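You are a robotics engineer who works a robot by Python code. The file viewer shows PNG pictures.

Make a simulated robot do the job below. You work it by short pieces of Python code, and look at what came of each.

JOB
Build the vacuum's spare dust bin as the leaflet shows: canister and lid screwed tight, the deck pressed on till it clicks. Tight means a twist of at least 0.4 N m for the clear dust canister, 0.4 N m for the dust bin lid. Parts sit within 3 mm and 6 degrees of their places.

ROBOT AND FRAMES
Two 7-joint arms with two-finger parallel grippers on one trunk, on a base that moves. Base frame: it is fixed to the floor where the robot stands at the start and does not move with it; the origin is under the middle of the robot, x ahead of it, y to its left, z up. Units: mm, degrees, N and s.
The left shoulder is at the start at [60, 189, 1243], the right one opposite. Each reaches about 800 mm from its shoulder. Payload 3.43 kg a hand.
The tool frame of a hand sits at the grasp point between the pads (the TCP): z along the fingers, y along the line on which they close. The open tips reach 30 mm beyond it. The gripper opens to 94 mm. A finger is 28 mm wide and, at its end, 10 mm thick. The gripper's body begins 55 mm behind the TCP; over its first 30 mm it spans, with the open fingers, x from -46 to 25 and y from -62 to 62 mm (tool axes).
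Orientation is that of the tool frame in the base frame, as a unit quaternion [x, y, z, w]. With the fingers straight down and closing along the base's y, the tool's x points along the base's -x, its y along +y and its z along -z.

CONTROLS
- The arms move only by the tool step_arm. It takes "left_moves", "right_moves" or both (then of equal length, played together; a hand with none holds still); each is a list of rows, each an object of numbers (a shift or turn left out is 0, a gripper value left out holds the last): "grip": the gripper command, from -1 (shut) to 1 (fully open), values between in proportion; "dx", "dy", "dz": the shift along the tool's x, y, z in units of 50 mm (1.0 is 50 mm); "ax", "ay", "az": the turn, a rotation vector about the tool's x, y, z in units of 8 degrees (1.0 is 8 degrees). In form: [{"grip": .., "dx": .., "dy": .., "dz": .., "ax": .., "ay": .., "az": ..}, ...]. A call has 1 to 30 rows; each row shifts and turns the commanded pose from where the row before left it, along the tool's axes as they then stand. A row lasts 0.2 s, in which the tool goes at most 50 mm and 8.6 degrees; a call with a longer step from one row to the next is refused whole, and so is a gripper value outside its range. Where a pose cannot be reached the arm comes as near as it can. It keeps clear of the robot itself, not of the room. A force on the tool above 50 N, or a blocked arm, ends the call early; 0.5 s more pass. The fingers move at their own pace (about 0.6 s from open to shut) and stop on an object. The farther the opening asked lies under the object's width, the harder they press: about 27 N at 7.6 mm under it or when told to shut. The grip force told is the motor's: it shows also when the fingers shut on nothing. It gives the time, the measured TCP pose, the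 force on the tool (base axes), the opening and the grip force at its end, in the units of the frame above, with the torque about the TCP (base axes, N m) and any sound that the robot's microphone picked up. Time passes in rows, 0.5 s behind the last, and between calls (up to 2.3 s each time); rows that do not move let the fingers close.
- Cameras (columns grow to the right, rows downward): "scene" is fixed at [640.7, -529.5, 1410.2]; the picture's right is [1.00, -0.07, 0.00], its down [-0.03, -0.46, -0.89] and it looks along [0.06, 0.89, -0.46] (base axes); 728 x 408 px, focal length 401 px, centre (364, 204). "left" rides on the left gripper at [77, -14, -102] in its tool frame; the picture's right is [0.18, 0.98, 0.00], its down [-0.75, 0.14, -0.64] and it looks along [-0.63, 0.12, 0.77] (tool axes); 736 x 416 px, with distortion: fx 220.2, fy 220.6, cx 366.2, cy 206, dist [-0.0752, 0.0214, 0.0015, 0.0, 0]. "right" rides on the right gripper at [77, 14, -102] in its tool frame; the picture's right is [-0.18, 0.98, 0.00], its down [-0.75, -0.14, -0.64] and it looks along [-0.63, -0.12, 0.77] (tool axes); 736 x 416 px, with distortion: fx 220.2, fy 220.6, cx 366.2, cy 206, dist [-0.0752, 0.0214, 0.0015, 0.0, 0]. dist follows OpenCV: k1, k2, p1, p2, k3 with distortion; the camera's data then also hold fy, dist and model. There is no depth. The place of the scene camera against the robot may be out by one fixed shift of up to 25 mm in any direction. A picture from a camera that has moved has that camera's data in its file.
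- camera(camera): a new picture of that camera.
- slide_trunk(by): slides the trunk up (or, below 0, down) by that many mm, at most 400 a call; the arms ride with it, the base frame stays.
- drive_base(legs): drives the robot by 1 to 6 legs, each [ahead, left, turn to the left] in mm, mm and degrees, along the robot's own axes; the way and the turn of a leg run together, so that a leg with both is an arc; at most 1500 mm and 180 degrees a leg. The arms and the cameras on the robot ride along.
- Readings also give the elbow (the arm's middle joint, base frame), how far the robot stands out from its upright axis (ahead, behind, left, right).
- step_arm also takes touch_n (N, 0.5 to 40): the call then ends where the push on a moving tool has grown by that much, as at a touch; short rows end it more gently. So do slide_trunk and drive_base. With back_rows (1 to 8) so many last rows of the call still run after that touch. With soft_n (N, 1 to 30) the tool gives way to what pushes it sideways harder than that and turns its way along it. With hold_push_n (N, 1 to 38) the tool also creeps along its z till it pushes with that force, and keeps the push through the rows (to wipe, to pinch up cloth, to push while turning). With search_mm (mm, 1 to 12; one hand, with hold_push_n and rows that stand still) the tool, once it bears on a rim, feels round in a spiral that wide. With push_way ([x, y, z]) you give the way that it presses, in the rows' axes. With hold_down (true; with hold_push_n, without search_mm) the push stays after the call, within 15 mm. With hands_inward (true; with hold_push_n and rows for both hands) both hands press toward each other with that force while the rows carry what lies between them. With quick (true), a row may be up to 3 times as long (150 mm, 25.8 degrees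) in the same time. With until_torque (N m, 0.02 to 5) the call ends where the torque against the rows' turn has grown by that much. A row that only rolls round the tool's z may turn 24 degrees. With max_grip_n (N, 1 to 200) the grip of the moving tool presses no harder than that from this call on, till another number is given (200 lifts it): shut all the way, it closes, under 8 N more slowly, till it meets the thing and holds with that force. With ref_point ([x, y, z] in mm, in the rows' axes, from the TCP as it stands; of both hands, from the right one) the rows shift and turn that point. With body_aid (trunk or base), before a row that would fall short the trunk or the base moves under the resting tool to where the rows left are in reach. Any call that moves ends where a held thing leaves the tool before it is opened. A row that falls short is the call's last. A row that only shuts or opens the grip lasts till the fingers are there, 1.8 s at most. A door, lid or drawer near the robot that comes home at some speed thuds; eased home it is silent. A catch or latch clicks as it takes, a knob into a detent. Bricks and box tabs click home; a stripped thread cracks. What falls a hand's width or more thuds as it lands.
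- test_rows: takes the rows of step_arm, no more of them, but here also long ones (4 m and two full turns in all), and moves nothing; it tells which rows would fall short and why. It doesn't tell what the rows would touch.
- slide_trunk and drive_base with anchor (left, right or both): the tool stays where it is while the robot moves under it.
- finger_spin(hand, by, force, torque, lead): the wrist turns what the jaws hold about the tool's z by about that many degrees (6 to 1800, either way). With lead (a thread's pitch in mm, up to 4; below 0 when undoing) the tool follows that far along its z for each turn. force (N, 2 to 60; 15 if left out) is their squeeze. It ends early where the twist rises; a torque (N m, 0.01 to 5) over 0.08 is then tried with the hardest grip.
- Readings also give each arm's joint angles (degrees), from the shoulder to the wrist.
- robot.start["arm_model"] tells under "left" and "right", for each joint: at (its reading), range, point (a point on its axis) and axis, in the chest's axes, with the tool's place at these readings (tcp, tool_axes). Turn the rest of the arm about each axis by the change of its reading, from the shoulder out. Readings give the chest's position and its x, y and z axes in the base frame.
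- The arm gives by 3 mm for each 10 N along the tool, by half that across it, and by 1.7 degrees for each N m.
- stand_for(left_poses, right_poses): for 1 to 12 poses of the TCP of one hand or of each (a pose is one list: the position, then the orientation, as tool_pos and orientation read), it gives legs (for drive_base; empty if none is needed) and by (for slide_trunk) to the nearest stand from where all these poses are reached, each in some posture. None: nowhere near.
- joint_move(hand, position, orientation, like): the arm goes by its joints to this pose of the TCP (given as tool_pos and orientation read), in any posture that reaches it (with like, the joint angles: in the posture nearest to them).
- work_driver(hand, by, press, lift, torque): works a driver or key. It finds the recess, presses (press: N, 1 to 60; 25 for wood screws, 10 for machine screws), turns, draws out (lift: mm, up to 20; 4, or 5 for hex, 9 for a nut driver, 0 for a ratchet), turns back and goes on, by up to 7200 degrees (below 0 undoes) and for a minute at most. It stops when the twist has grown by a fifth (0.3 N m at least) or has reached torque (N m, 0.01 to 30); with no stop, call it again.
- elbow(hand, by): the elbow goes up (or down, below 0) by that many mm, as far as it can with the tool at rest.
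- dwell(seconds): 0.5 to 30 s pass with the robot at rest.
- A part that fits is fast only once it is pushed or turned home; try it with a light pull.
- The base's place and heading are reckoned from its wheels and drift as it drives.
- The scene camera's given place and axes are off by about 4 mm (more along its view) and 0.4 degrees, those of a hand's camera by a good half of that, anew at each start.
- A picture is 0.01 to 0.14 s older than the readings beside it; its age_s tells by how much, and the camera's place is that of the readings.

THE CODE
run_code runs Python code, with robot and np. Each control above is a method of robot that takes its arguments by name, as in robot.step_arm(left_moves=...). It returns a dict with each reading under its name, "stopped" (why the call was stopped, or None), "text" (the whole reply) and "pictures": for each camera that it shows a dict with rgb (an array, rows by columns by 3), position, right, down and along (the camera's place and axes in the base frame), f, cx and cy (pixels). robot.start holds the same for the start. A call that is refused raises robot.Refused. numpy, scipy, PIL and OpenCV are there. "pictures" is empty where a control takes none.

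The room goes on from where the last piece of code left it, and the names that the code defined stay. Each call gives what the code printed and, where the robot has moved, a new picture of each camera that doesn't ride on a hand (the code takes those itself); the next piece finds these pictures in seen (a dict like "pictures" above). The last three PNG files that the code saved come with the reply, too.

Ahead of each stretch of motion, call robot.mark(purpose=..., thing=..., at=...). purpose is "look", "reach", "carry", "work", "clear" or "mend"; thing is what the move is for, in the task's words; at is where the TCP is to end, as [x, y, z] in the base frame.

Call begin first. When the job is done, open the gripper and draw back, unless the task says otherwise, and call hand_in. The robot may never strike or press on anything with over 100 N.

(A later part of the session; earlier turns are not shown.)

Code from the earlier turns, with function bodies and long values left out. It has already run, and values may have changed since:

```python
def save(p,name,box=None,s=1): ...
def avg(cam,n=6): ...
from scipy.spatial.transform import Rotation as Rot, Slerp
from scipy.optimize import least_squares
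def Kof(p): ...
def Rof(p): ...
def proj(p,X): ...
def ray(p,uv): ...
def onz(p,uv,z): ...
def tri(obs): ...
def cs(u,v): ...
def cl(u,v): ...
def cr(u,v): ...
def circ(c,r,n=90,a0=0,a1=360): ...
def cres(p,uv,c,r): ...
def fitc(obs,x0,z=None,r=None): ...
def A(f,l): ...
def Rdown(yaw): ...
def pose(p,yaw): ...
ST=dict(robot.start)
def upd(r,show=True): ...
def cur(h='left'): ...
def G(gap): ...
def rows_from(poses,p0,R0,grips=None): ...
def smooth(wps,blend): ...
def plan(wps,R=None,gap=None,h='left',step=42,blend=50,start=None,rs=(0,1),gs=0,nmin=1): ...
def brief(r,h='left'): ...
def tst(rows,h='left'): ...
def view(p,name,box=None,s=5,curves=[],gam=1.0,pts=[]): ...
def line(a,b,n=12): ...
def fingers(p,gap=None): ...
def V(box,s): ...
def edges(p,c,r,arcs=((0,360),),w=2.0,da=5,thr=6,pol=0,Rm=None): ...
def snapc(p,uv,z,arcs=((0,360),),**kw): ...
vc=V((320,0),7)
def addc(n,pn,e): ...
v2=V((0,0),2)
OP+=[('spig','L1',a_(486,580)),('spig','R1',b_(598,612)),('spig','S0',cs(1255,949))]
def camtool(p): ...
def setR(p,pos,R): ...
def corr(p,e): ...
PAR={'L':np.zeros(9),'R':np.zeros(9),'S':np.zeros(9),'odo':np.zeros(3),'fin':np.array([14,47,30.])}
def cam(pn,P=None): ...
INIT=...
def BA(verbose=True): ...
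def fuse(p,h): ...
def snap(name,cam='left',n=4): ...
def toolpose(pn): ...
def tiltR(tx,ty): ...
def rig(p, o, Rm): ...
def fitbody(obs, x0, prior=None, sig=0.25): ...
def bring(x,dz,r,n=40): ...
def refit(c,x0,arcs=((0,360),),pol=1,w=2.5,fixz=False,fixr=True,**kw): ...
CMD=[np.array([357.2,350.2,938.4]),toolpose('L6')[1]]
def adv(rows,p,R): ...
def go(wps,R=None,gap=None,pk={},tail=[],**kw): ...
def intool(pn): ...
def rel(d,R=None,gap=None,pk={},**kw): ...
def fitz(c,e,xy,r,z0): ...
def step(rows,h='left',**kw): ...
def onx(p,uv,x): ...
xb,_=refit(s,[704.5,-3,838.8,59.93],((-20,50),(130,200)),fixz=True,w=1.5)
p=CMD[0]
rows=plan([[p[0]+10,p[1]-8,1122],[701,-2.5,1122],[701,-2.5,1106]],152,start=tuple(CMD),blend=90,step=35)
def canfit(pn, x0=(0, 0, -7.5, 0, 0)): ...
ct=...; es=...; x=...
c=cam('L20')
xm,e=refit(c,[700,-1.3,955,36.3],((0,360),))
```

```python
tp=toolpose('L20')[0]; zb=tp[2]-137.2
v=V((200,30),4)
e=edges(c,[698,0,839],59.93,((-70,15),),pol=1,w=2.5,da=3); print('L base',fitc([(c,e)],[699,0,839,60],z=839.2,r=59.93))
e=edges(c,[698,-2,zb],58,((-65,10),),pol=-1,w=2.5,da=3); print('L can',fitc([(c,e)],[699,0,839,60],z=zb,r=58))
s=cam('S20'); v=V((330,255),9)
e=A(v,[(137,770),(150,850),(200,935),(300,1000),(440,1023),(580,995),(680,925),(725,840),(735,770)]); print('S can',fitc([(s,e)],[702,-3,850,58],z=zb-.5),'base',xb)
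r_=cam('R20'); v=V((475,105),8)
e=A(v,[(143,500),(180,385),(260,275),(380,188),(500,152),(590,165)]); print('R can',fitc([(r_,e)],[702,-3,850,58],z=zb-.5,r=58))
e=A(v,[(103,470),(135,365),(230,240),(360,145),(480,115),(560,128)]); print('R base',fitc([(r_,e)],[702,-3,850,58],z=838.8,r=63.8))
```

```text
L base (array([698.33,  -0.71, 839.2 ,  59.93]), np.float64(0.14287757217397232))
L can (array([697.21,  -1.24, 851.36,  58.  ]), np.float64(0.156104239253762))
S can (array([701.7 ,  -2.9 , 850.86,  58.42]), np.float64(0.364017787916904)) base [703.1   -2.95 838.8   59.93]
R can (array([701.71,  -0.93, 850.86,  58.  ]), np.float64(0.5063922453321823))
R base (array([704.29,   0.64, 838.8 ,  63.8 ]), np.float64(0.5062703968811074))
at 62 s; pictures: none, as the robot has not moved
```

```python
r=rel([[1.4,.5,-5],[1.4,.5,-30]],gap=94,pk=dict(step=4.5,blend=2),touch_n=4)
snap('L21'); snap('S21','scene'); snap('R21','right'); c=cam('L21')
xm,e=refit(c,[700,-1,957,36.3],((0,360),)); print(xm[:3]-toolpose('L21')[0])
view(c,'a.png',(200,30,540,290),4,[circ([698.5,-.7,839],59.93,60),circ(xm,36.3,60)],.8)
view(cam('S21'),'b.png',(330,255,430,392),9,[],0.7)
```

```text
t 66.0 pos [699.3  -0.4 969.5] yaw 151.65 lean(xy) -0.05 0.25 F [-0.1, 1.0, -1.2] M [-0.06, -0.12, -0.05] gap 87.5 gf 0.0 q [-6.7, 37.2, 30.6, 83.8, -0.3, 28.4, 158.5] chest [226.9, -143.2, 1241.9] STOP stopped in row 7 (left hand): the force on the tool changed by as much as was asked; the commanded pose now lies on the row's line, as far along as the tool got
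   >> left joints allow a turn about the tool's z of: [330.0, -10.0]
   >> stopped in row 7 (left hand): the force on the tool changed by as much as was asked; the commanded pose now lies on the row's line, as far along as the tool got
   CMD est [700.9  -0.5 971. ]
L21 fused [700.29  -1.27 969.11] diff [ 1.99 -1.73 -0.77]
R21 fused [ 556.32 -263.4  1098.16] diff [-0.16  1.    1.72]
refit [700.56  -1.27 957.13  36.3 ] rms 0.37 72
[  0.27  -0.01 -11.99]
at 68 s; pictures: scene, a.png, b.png
```

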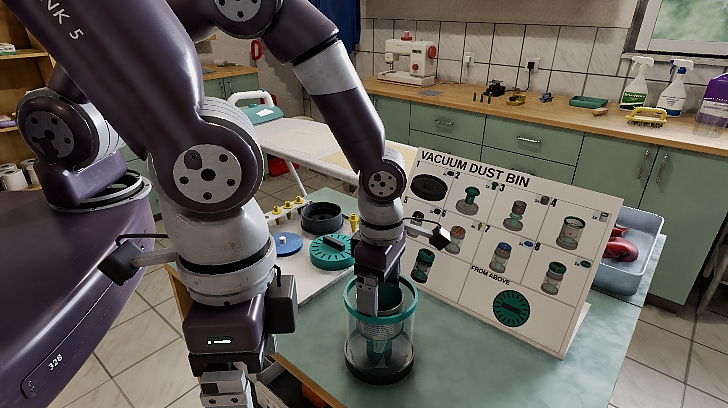

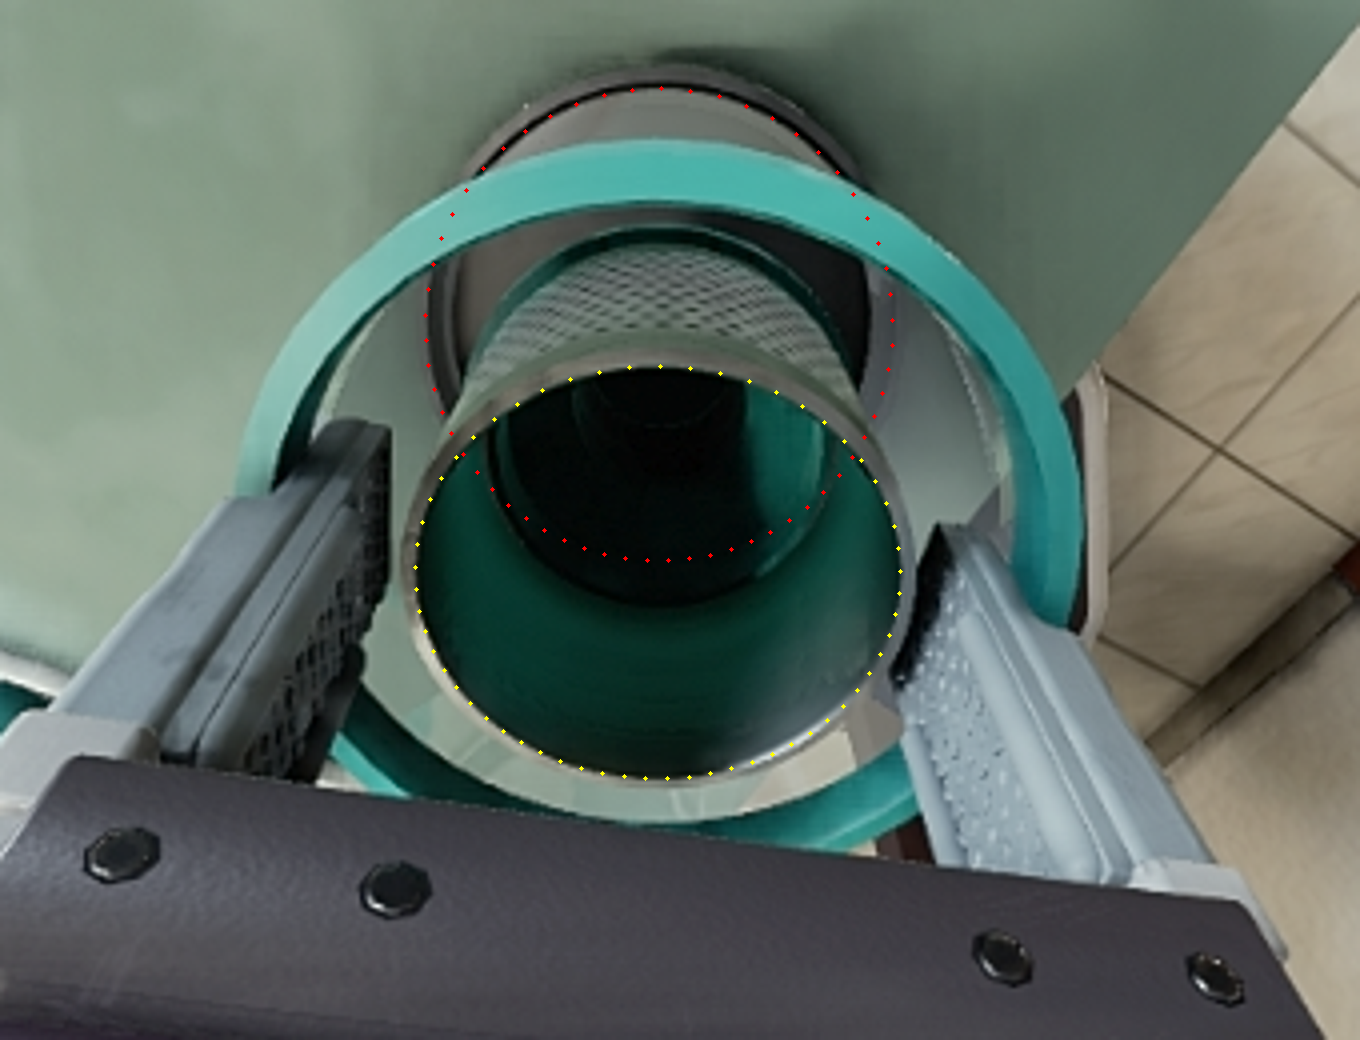

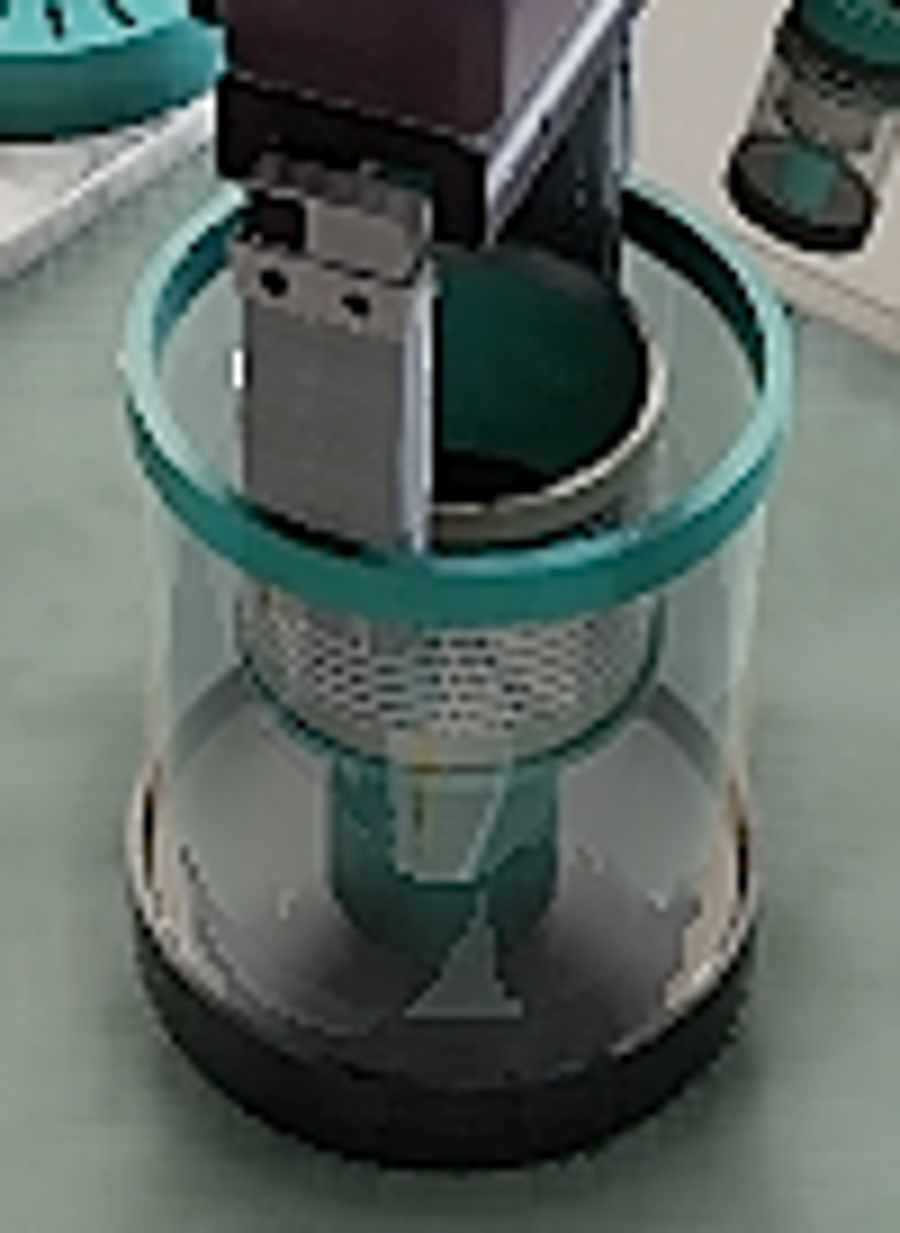

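```python
robot.mark(purpose='work',thing='clear dust canister',at=[700,-1,963])
rows=[{},{},{}]+[dict(az=a/8) for a in [5,9]+[12]*25]
r=step(rows,hold_push_n=15,until_torque=0.3)
print(r['text'])
snap('L22'); snap('S22','scene'); snap('R22','right'); c=cam('L22')
view(c,'a.png',(200,30,540,290),4,[circ([700,-.7,839],59.93,60),circ(xm,36.3,60)],.8)
view(cam('S22'),'b.png',(330,255,430,392),9,[],0.7)
```

```text
t 74.8 pos [699.8  -1.6 965.5] yaw -162.05 lean(xy) -0.47 0.04 F [-1.5, -1.9, 14.0] M [-0.03, 0.39, 0.08] gap 87.5 gf 0.0 q [-6.6, 38.1, 30.9, 82.4, 0.0, 28.9, -155.3] chest [226.2, -142.9, 1241.8] STOP None
   >> left joints allow a turn about the tool's z of: [10.0, -320.0]
   CMD est [700.9  -0.5 967. ]
time: 74.8
left_tool_pos: [699.8, -1.6, 965.5]
left_orientation: [0.988, 0.156, -0.004, -0.001]
left_contact_force: [-1.5, -1.9, 14.0]
left_moment: [-0.03, 0.39, 0.08]
left_finger_gap: 87.5
left_grasp_force: 0.0
left_joint angles: [-6.6, 38.1, 30.9, 82.4, 0.0, 28.9, -155.3]
left_elbow: [543.5, 16.7, 1391.6]
right_tool_pos: [554.8, -263.1, 1098.4]
right_orientation: [-0.001, 1.0, 0.0, -0.001]
right_contact_force: [0.0, 0.4, -0.1]
right_moment: [0.01, 0.0, -0.01]
right_finger_gap: 93.8
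right_grasp_force: 0.1
right_joint angles: [-14.3, 13.0, 9.0, 132.2, -0.1, 25.9, 14.4]
right_elbow: [409.7, -300.4, 1530.5]
left joints allow a turn about the tool's z of: [10.0, -320.0]
trunk travel left (down, up): [-815.0, 175.0]
robot x, y, heading: [225.7, -138.4, 0.1]
stands out: [571.0, 246.0, 267.0, 269.0]
chest position: [226.2, -142.9, 1241.8]
chest axes: [[1.0, 0.0011, -0.0003], [-0.0011, 1.0, 0.0005], [0.0003, -0.0005, 1.0]]
L22 fused [700.08  -1.31 965.43] diff [ 0.55  0.57 -0.14]
R22 fused [ 555.07 -263.38 1098.12] diff [ 0.54 -0.56 -0.56]
at 77 s; pictures: scene, a.png, b.png
```

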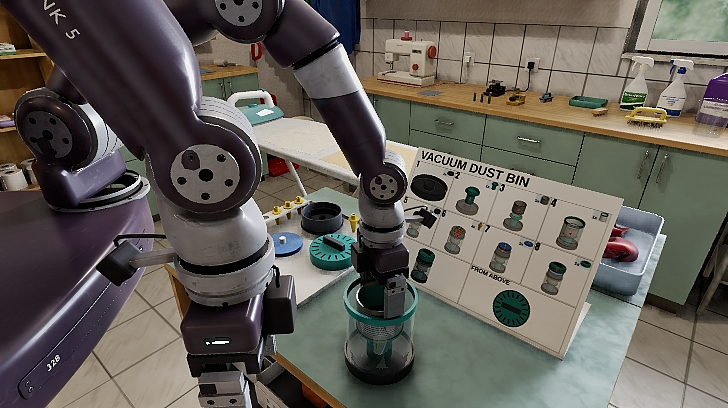

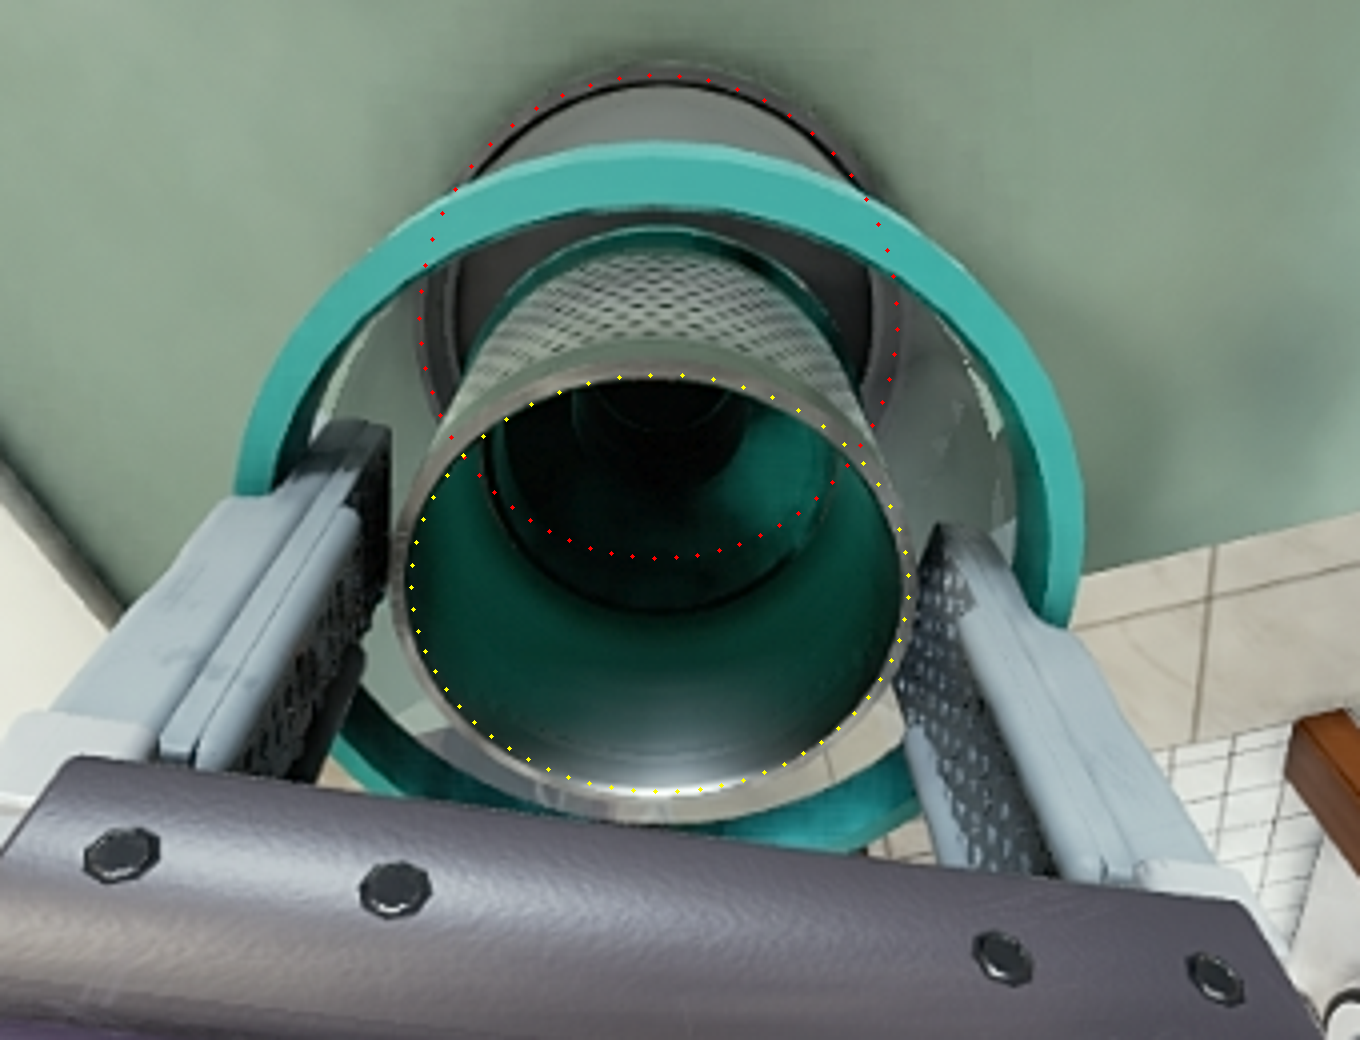

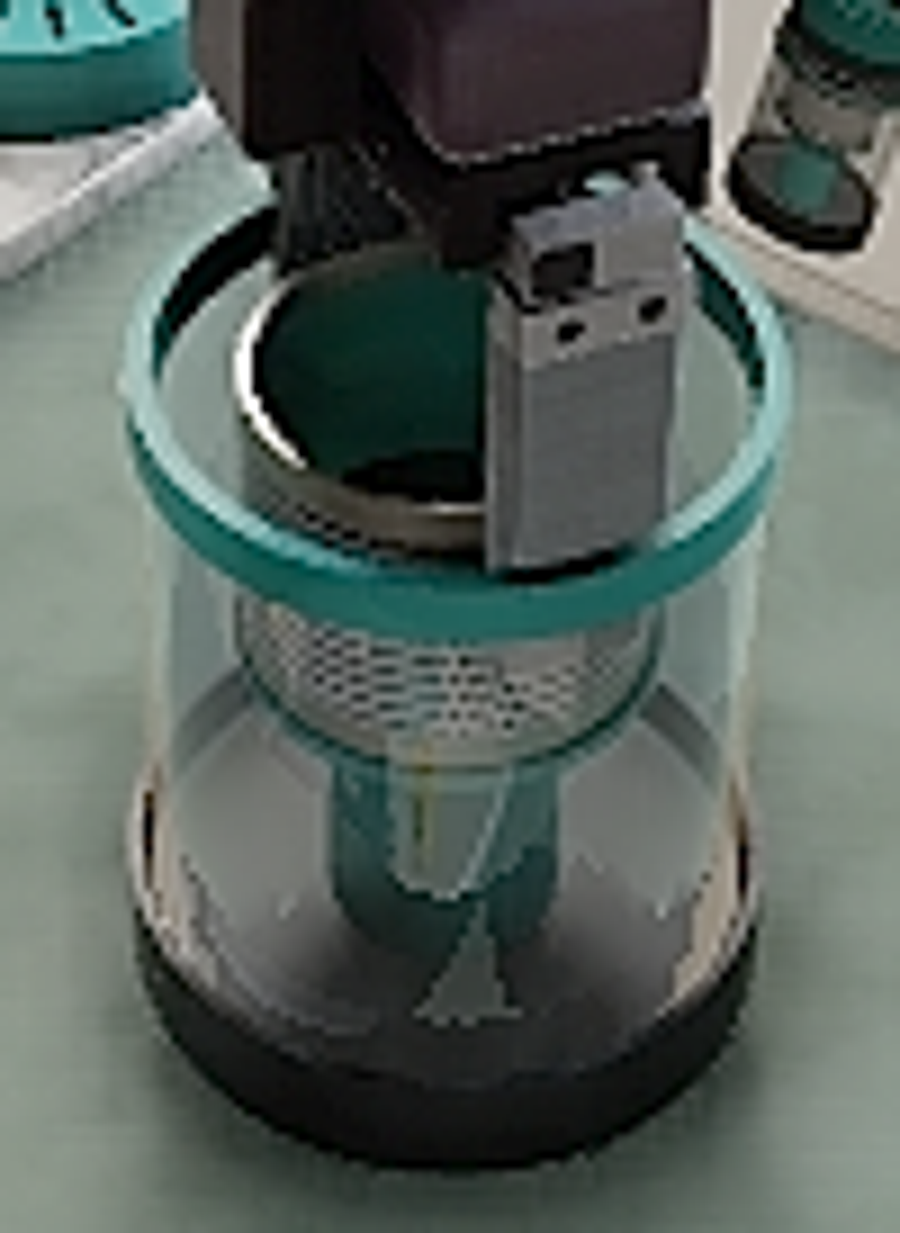

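```python
r=step([dict(dz=-5/50),dict(grip=G(82.5))]); CMD[0][2]=967.
snap('L23'); c=cam('L23'); x,e=refit(c,[700,-1,957,36.3]); d=x[:3]-toolpose('L23')[0]; print(d)
assert np.linalg.norm(d[:2])<2.2
r=step([dict(az=-a/8) for a in [12]+[23]*12+[12]])
snap('L24'); c=cam('L24'); x,e=refit(c,[700,-1,957,36.3]); d=x[:3]-toolpose('L24')[0]; print(d)
ct=intool('L24')
view(ct,'a.png',(200,30,540,290),4,[circ([0,0,7],55.5,60),circ([0,0,7],60.3,60)],.8)
```

```text
t 79.8 pos [699.5  -0.5 964.4] yaw -161.94 lean(xy) -0.38 0.17 F [-0.9, 0.2, 0.5] M [-0.02, -0.05, 0.01] gap 81.8 gf 0.1 q [-6.7, 37.7, 31.3, 83.0, -0.3, 28.2, -155.1] chest [227.8, -142.7, 1242.1] STOP None
   >> left joints allow a turn about the tool's z of: [10.0, -320.0]
   meas-cmd [-1.4  0.  -7.6] [0.17 0.38 0.06]
L23 fused [700.27  -1.26 964.22] diff [ 1.55 -1.52 -0.35]
refit [701.05  -0.6  957.17  36.3 ] rms 0.40 67
[ 0.78  0.66 -7.05]
t 83.0 pos [700.5  -0.9 964.3] yaw 138.16 lean(xy) -0.26 -0.03 F [0.3, 0.7, -0.7] M [0.04, 0.04, -0.02] gap 81.8 gf 0.0 q [-6.5, 37.3, 32.0, 82.5, 0.2, 28.3, 144.4] chest [227.8, -142.8, 1242.2] STOP None
   >> left joints allow a turn about the tool's z of: [310.0, -20.0]
   meas-cmd [-0.4 -0.4 -2.7] [-0.02  0.26  0.16]
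L24 fused [700.58  -1.   963.95] diff [ 0.17 -0.19 -0.7 ]
refit [701.36  -1.18 957.4   36.3 ] rms 0.36 72
[ 0.78 -0.19 -6.55]
at 83 s; pictures: scene, a.png
```

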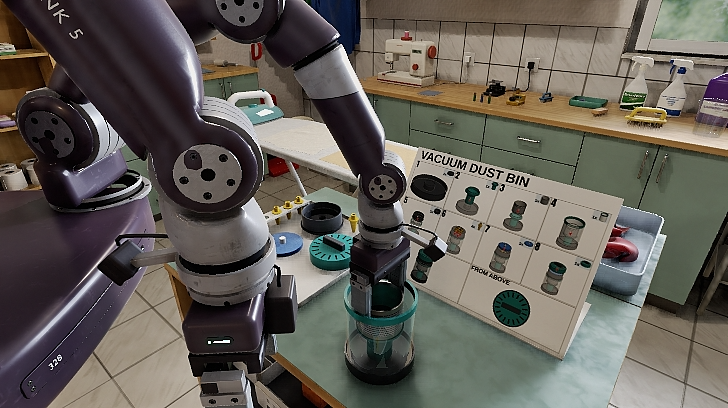

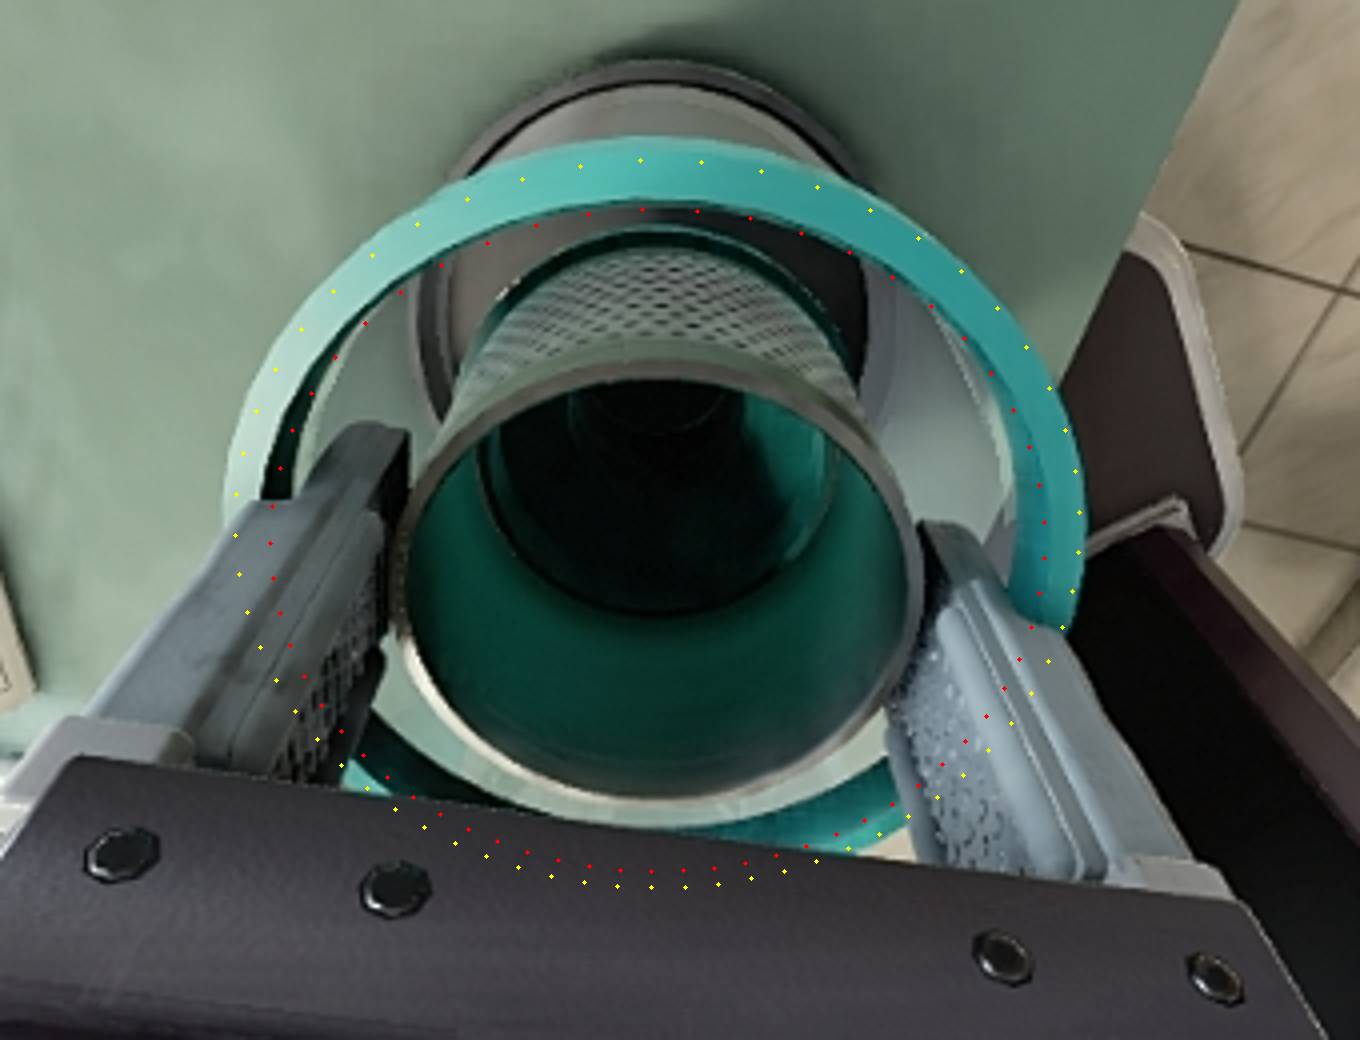

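```python
r=step([dict(grip=1)])
assert 86<ST['left_finger_gap']<90
rows=[{},{},{}]+[dict(az=a/8) for a in [6]+[11]*26]
r=step(rows,hold_push_n=20,until_torque=0.3)
snap('L25'); snap('S25','scene'); c=cam('L25')
view(c,'a.png',(200,30,540,290),3,[],.8)
view(cam('S25'),'b.png',(330,255,430,392),9,[],0.7)
```

```text
t 88.1 pos [699.8  -0.7 963.1] yaw 137.70 lean(xy) -0.34 -0.24 F [0.6, -0.9, -0.5] M [-0.11, 0.02, 0.02] gap 87.6 gf 0.0 q [-6.5, 37.5, 31.9, 82.3, 0.6, 28.4, 143.6] chest [228.0, -142.7, 1242.2] STOP None
   >> left_mean force: [0.73, -0.1, -0.95]
   >> right_mean force: [0.08, 0.02, -0.02]
   >> left joints allow a turn about the tool's z of: [310.0, -20.0]
   meas-cmd [-1.1 -0.2 -3.9] [-0.24  0.34 -0.31]
t 90.3 pos [701.4  -0.6 962.3] yaw 102.91 lean(xy) -0.14 -0.18 F [1.7, -1.2, 2.3] M [0.07, 0.05, 0.01] gap 87.6 gf 0.0 q [-6.5, 37.9, 31.8, 81.8, 0.3, 28.6, 109.1] chest [228.2, -143.0, 1241.9] STOP stopped in row 9 (left hand): the torque grew by the amount asked; the commanded pose is now the measured one
   >> left joints allow a turn about the tool's z of: [280.0, -60.0]
   >> stopped in row 9 (left hand): the torque grew by the amount asked; the commanded pose is now the measured one
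   CMD est [700.9  -0.5 966.2]
L25 fused [702.32  -0.86 962.18] diff [ 1.84 -0.52 -0.23]
at 92 s; pictures: scene, a.png, b.png
```

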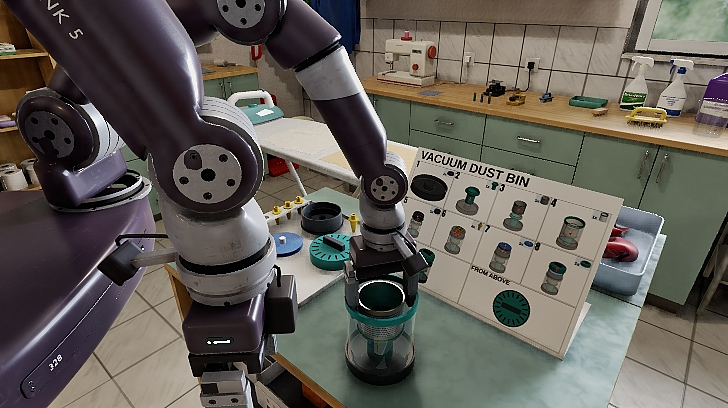

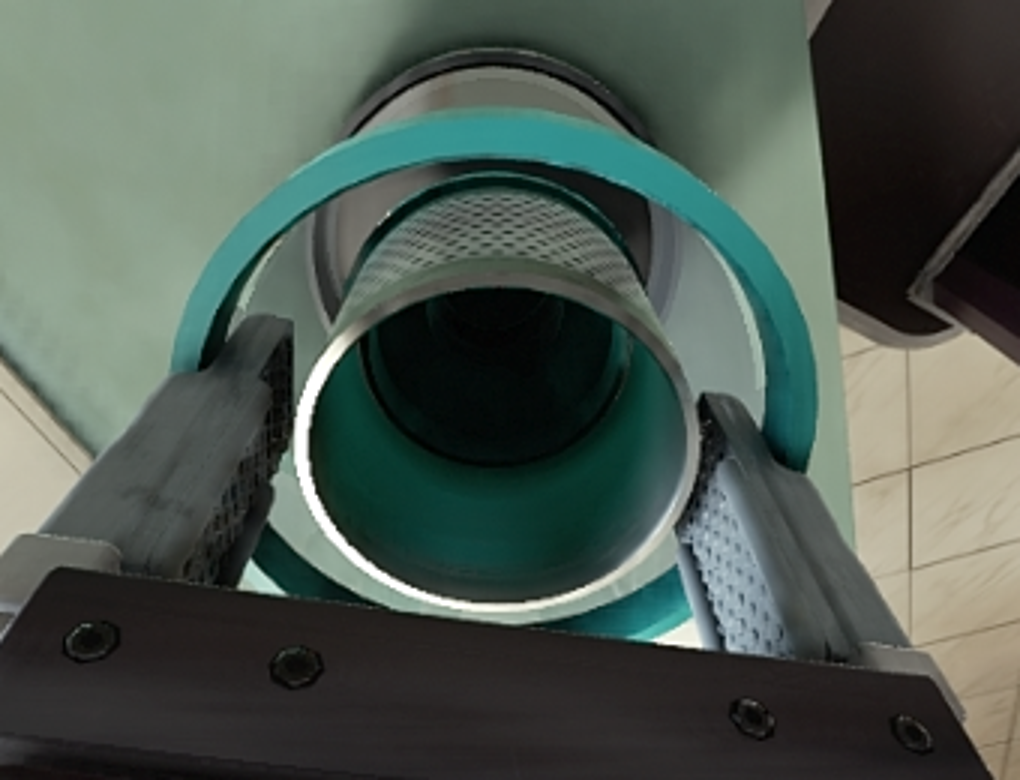

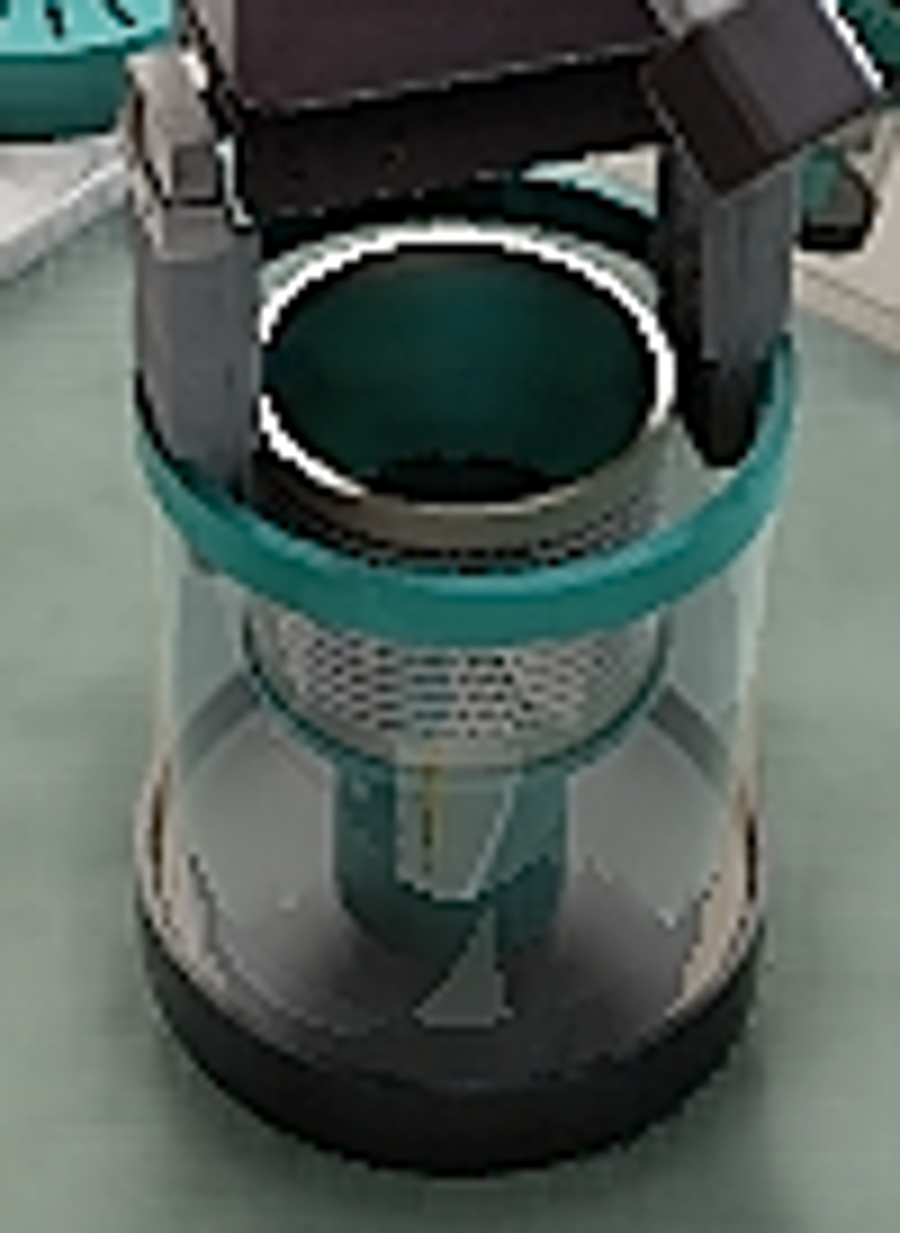

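```python
CMD[:]=list(toolpose('L25'))
rows=[{}]*5+[dict(az=1.2/8)]*25
r=step(rows,hold_push_n=24,until_torque=0.62)
snap('L26'); snap('S26','scene'); c=cam('L26')
view(c,'a.png',(200,30,540,290),3,[],.8)
view(cam('S26'),'b.png',(330,255,430,392),9,[],0.7)
```

```text
t 102.1 pos [702.9  -2.9 961.9] yaw 74.15 lean(xy) -0.07 0.09 F [-0.5, -0.5, 24.3] M [0.02, 0.26, 0.58] gap 87.6 gf 0.0 q [-6.6, 38.6, 31.6, 81.1, -0.2, 28.7, 80.9] chest [226.2, -144.3, 1241.6] STOP None
   >> left joints allow a turn about the tool's z of: [250.0, -90.0]
   CMD est [702.32  -0.86 961.78]
L26 fused [703.29  -2.86 962.21] diff [0.78 0.08 0.61]
at 104 s; pictures: scene, a.png, b.png
```

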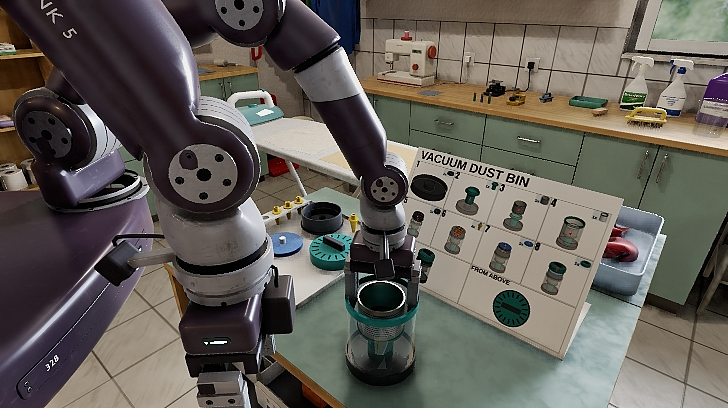

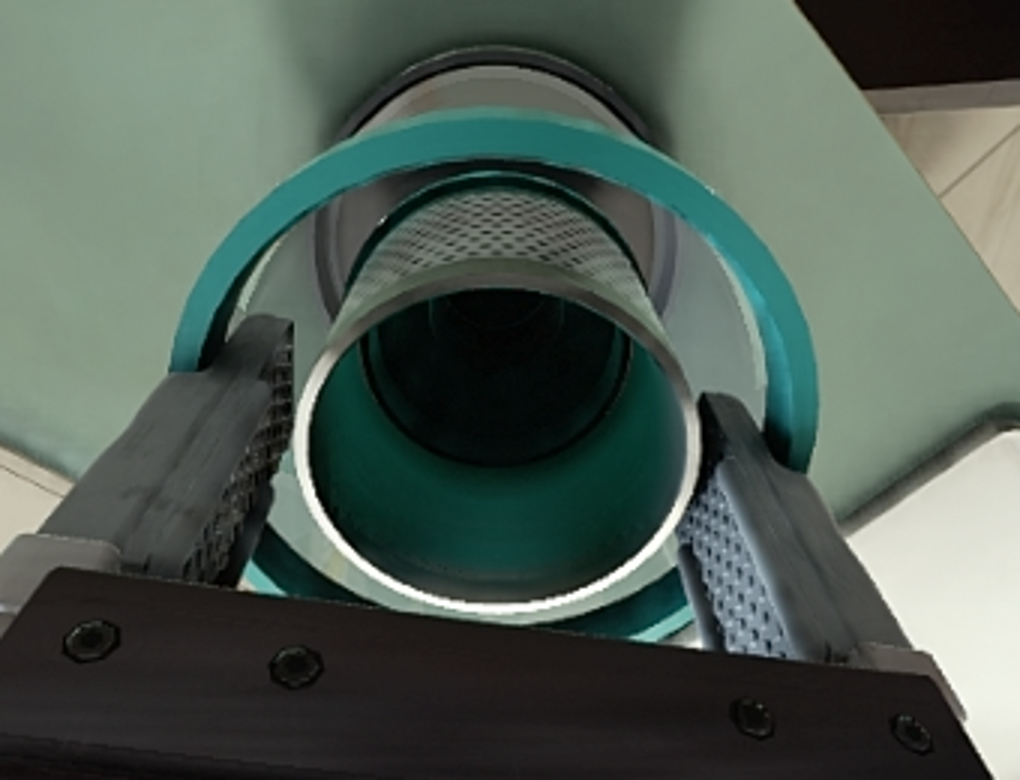

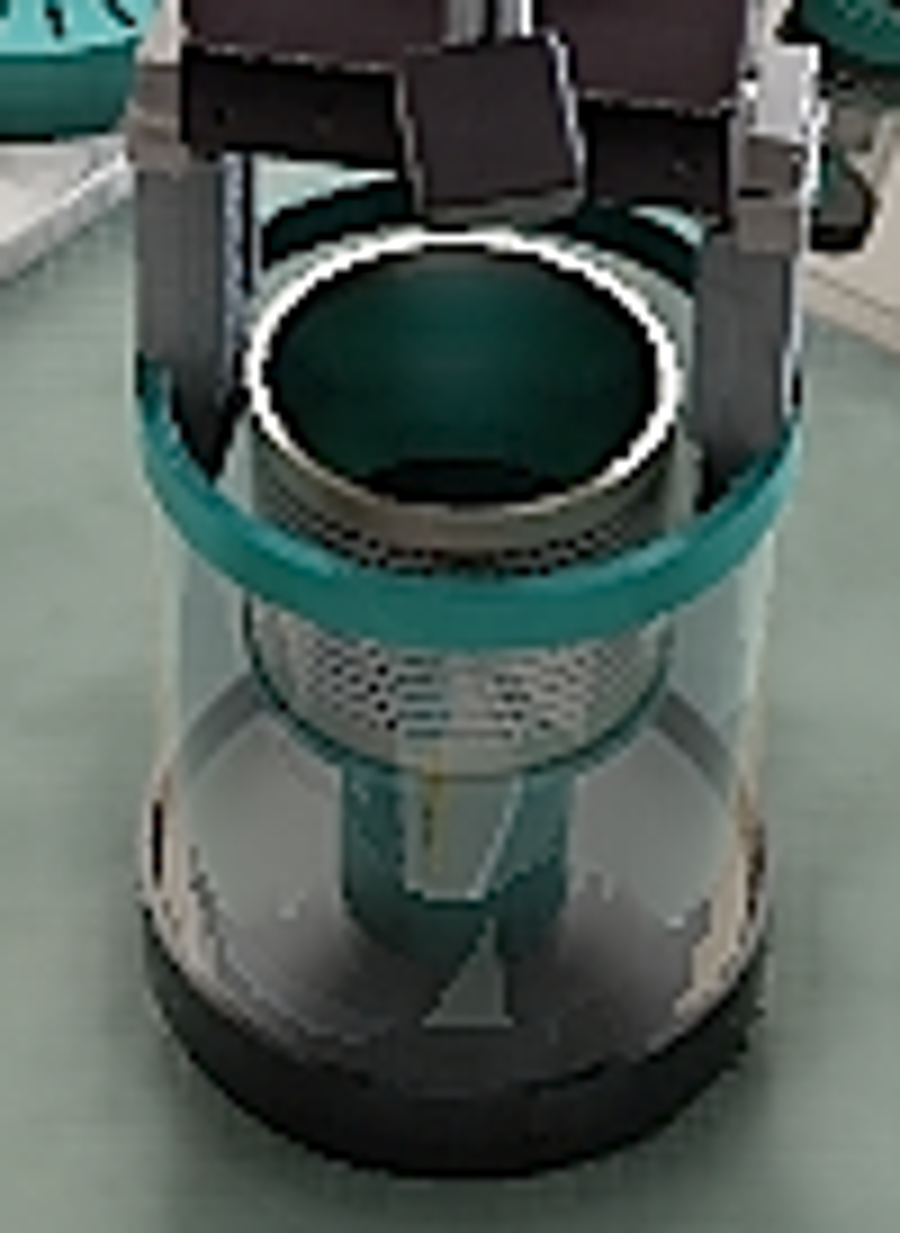

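```python
v=V((535,65),7); c11=cam('L11')
OP+=[('cone4','L11',v(493,1235)),('knob','L11',v2(995,267))]
x,e=refit(c11,PAR['filt'],((-60,100),),pol=1,w=4); addc('filt','L11',e)
INIT['decki']=[590,464,867,53]
addc('decki','L11',snapc(c11,A(v,[(349,900),(400,750),(540,580),(760,425),(1000,312),(1250,245),(420,995),(560,1018),(800,970),(1100,835),(1350,668)]),867,((120,400),),pol=1))
addc('decki','L1',A(vc,[(778,1000),(812,870),(900,780),(1030,740),(1150,775),(1210,900),(1170,1030),(1080,1120),(970,1153),(820,1100)]))
addc('decki','S0',A(cs,[(793,165),(833,122),(910,104),(998,119),(1028,155),(988,195),(910,211),(823,197)]))
addc('meshi','L11',edges(c11,[419.3,265.7,882.6],36.5,((70,190),(-100,10)),pol=1))
BA()
d=PAR['decki']; c11=cam('L11'); c1=cam('L1')
def fitzr(obs,xy,z0,r0):
    o=least_squares(lambda x:np.concatenate([cres(c,e,np.r_[xy[:2],x[0]],x[1]) for c,e in obs]),[z0,r0],loss='soft_l1',f_scale=.3); return o.x,np.sqrt(np.mean(o.fun**2))
print('outer',fitzr([(c11,A(v,[(325,900),(385,735),(530,565),(750,408),(995,292),(410,1010),(560,1030)]))],d,867,56))
print('ledge in',fitzr([(c11,A(v,[(1120,280),(1200,305),(1238,380),(1200,490),(1100,600),(900,755),(700,855),(450,912)])),(c1,A(vc,[(1110,785),(1152,880),(1110,1010),(1000,1088),(900,1095),(810,1050)]))],d,850,46))
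print('floor',fitzr([(c11,A(v,[(370,855),(500,835),(650,780),(800,690),(920,585)])),(c1,A(vc,[(1105,790),(1130,880),(1085,990),(990,1062),(900,1075),(815,1045)]))],d,833,46))
print('flange',fitzr([(c11,A(v,[(200,890),(140,830),(1010,108),(1100,118),(1170,145)]))],d,833,60))
for a,b_ in (((778,497),(1025,928)),((575,698),(912,992))): print(tri([(c11,v(*a)),(c1,vc(*b_))]))
print(onz(c1,A(vc,[(1025,928),(912,992),(865,897),(982,825)]),833)-d[:3])
view(cam('S0'),'a.png',(295,195,365,245),16,[circ(d,d[3],40),circ([d[0],d[1],833],60,40),circ([d[0],d[1],821.5],54,40)],.5)
```

```text
refit [492.81 364.61 833.17  50.94] rms 0.09 32
snapc [594.75 468.31 867.    54.46] rms 0.18 51
filt L1 0.37; filt L2 0.40; filt L0 0.76; lid L1 0.40; lid S0 0.54; funi L2 0.12; funi L0 0.15; funi S0 0.33; meshi L2 0.10; meshi R0 0.20; meshi L0 0.26; basei L1 0.17; basei R1 0.36; basei S0 0.11; meshi L4 0.17; filt L11 0.11; decki L11 0.12; decki L1 0.58; decki S0 0.25; meshi L11 0.55; knob L11 [1.08 0.5 ]; left [0.1 0. ]; left [-0.03  0.33]; left [ 0.16 -0.23]; left [-0.13  0.2 ]; right [ 0.08 -0.15]; right [0.19 0.31]; right [0.07 0.23]; right [-0.4  -0.79]; 
L [ 0.31  1.43  4.44  0.2   0.05  0.15  0.1  -0.93 -0.39] +- [0.48 0.62 1.26 0.15 0.13 0.1  0.23 0.59 0.57]
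R [-1.72 -2.26  1.13 -0.1   0.34 -0.1   0.17  0.39 -0.41] +- [0.66 0.74 1.36 0.18 0.16 0.13 0.28 0.66 0.66]
S [ 2.22 15.53 16.61  0.46 -0.08 -0.11  0.15  0.22  0.17] +- [3.25 3.29 4.   0.2  0.19 0.13 0.32 0.7  0.7 ]
odo [-0.72 -0.59 -0.16] +- [1.05 1.33 0.14]
fin [13.55 47.45 29.82] +- [0.19 0.36 0.69]
filt [490.95 364.68 833.1   50.98] +- [0.82 0.64 1.45 0.16]
lid [622.83 311.62 849.59  60.11] +- [0.97 0.81 1.47 0.23]
funi [330.07 318.55 898.33  31.92] +- [0.68 0.42 1.39 0.14]
meshi [418.69 266.41 882.03  36.61] +- [0.66 0.43 1.29 0.12]
basei [704.36  -1.05 839.43  59.86] +- [1.36 1.03 1.57 0.22]
knob [490.27 364.23 847.84] +- [0.83 0.67 1.44]
cone4 [675.49 423.64 876.77] +- [1.22 1.06 1.5 ]
cone1 [464.38 473.03 881.13] +- [0.9  0.9  1.61]
cone2 [492.72 501.65 881.27] +- [0.97 1.09 1.71]
cone3 [520.62 529.57 882.12] +- [1.03 1.21 1.76]
rack [407.54 439.83 864.25] +- [0.98 0.8  1.69]
rack2 [432.32 415.54 863.03] +- [0.84 0.72 1.65]
spig [703.81  -0.56 845.02] +- [1.39 1.06 1.64]
nL0 [ 0.    0.17 -0.02 -0.12  0.08  0.15] +- [0.67 0.65 0.6  0.11 0.1  0.13]
nL1 [-0.27  0.21 -0.35 -0.05 -0.01 -0.07] +- [0.58 0.6  0.6  0.09 0.08 0.09]
nL2 [ 0.23  0.2   0.99  0.07  0.04 -0.02] +- [0.46 0.46 0.62 0.09 0.08 0.09]
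nR0 [-0.09  0.2  -0.41 -0.02  0.1   0.01] +- [0.68 0.66 0.73 0.09 0.11 0.09]
nR1 [ 0.03  0.09  0.17 -0.01 -0.04 -0.01] +- [0.68 0.65 0.68 0.09 0.1  0.1 ]
nL4 [-0.09 -0.   -0.05 -0.   -0.02  0.  ] +- [0.34 0.34 0.4  0.07 0.07 0.08]
decki [588.94 464.6  869.55  52.89] +- [1.   0.96 1.41 0.21]
nL11 [ 0.04 -0.38 -0.02  0.14 -0.05  0.  ] +- [0.36 0.4  0.36 0.11 0.08 0.07]
outer (array([869.19,  55.11]), np.float64(0.4345887863034097))
ledge in (array([852.79,  45.96]), np.float64(0.3678433450332211))
floor (array([837.07,  45.93]), np.float64(0.3356773324582948))
flange (array([834.54,  60.08]), np.float64(0.11316491431242533))
(array([588.35, 487.33, 834.93]), [array([-0.3,  0.1]), array([ 0.1, -0. ])])
(array([611.23, 465.13, 834.74]), [array([-0.3,  0.1]), array([0.1, 0. ])])
[[  0.01  23.55 -36.55]
 [ 22.93   1.12 -36.55]
 [  0.91 -21.77 -36.55]
 [-22.76   0.43 -36.55]]
at 104 s; pictures: a.png
```

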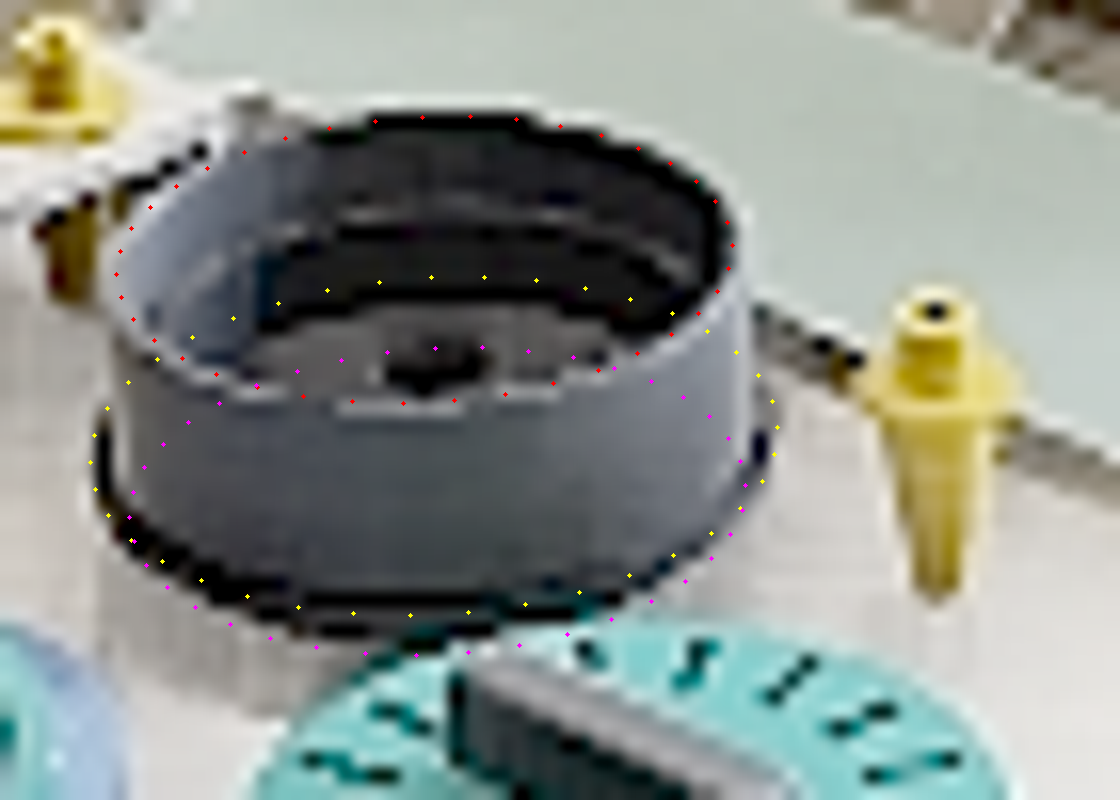

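```python
robot.mark(purpose='clear',thing='clear dust canister',at=[702,-2,1010])
r=step([dict(dz=-7.5/50,az=-.9/8),dict(grip=G(83))]); CMD[0][2]=ST['left_tool_pos'][2]
assert 81<ST['left_finger_gap']<85
p=CMD[0]; d=PAR['decki']
robot.mark(purpose='reach',thing='deck',at=[d[0],d[1],867])
rows=plan([[p[0],p[1],1025],[650,210,1015],[d[0],d[1],965],[d[0],d[1],920]],90,56,start=tuple(CMD),blend=30,rs=(.15,.9),gs=.25); tst(rows)
step(rows)
snap('L27'); snap('S27','scene'); snap('R27','right'); c=cam('L27')
view(c,'a.png',None,2,[circ(d,d[3],60)],.7)
view(cam('S27'),'b.png',(330,255,430,392),9,[],0.7)
```

```text
t 104.3 pos [701.7  -2.2 962. ] yaw 73.90 lean(xy) 0.00 0.00 F [2.4, 0.1, 5.4] M [-0.05, -0.03, 0.06] gap 82.4 gf 0.4 q [-6.7, 37.9, 32.1, 81.9, -0.1, 28.0, 80.6] chest [227.1, -142.7, 1243.2] STOP None
   >> left joints allow a turn about the tool's z of: [250.0, -90.0]
   meas-cmd [-0.65 -1.36 -7.28] [ 0.12 -0.22  0.24]
16 every row is in reach
t 108.5 pos [590.4 463.6 917.8] yaw 90.00 lean(xy) 0.24 -0.24 F [0.7, -0.2, -0.4] M [-0.02, 0.0, 0.01] gap 56.6 gf 0.1 q [54.0, 63.9, 19.1, 53.9, 0.3, 43.0, 35.6] chest [227.4, -140.3, 1242.2] STOP None
   >> left joints allow a turn about the tool's z of: [200.0, -130.0]
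   meas-cmd [ 1.46 -1.   -2.2 ] [-0.24 -0.24 -0.  ]
L27 fused [590.48 463.05 917.86] diff [ 0.16 -1.1   0.12]
R27 fused [ 555.8  -262.32 1097.64] diff [-1.2   0.57  0.88]
at 109 s; pictures: scene, a.png, b.png
```

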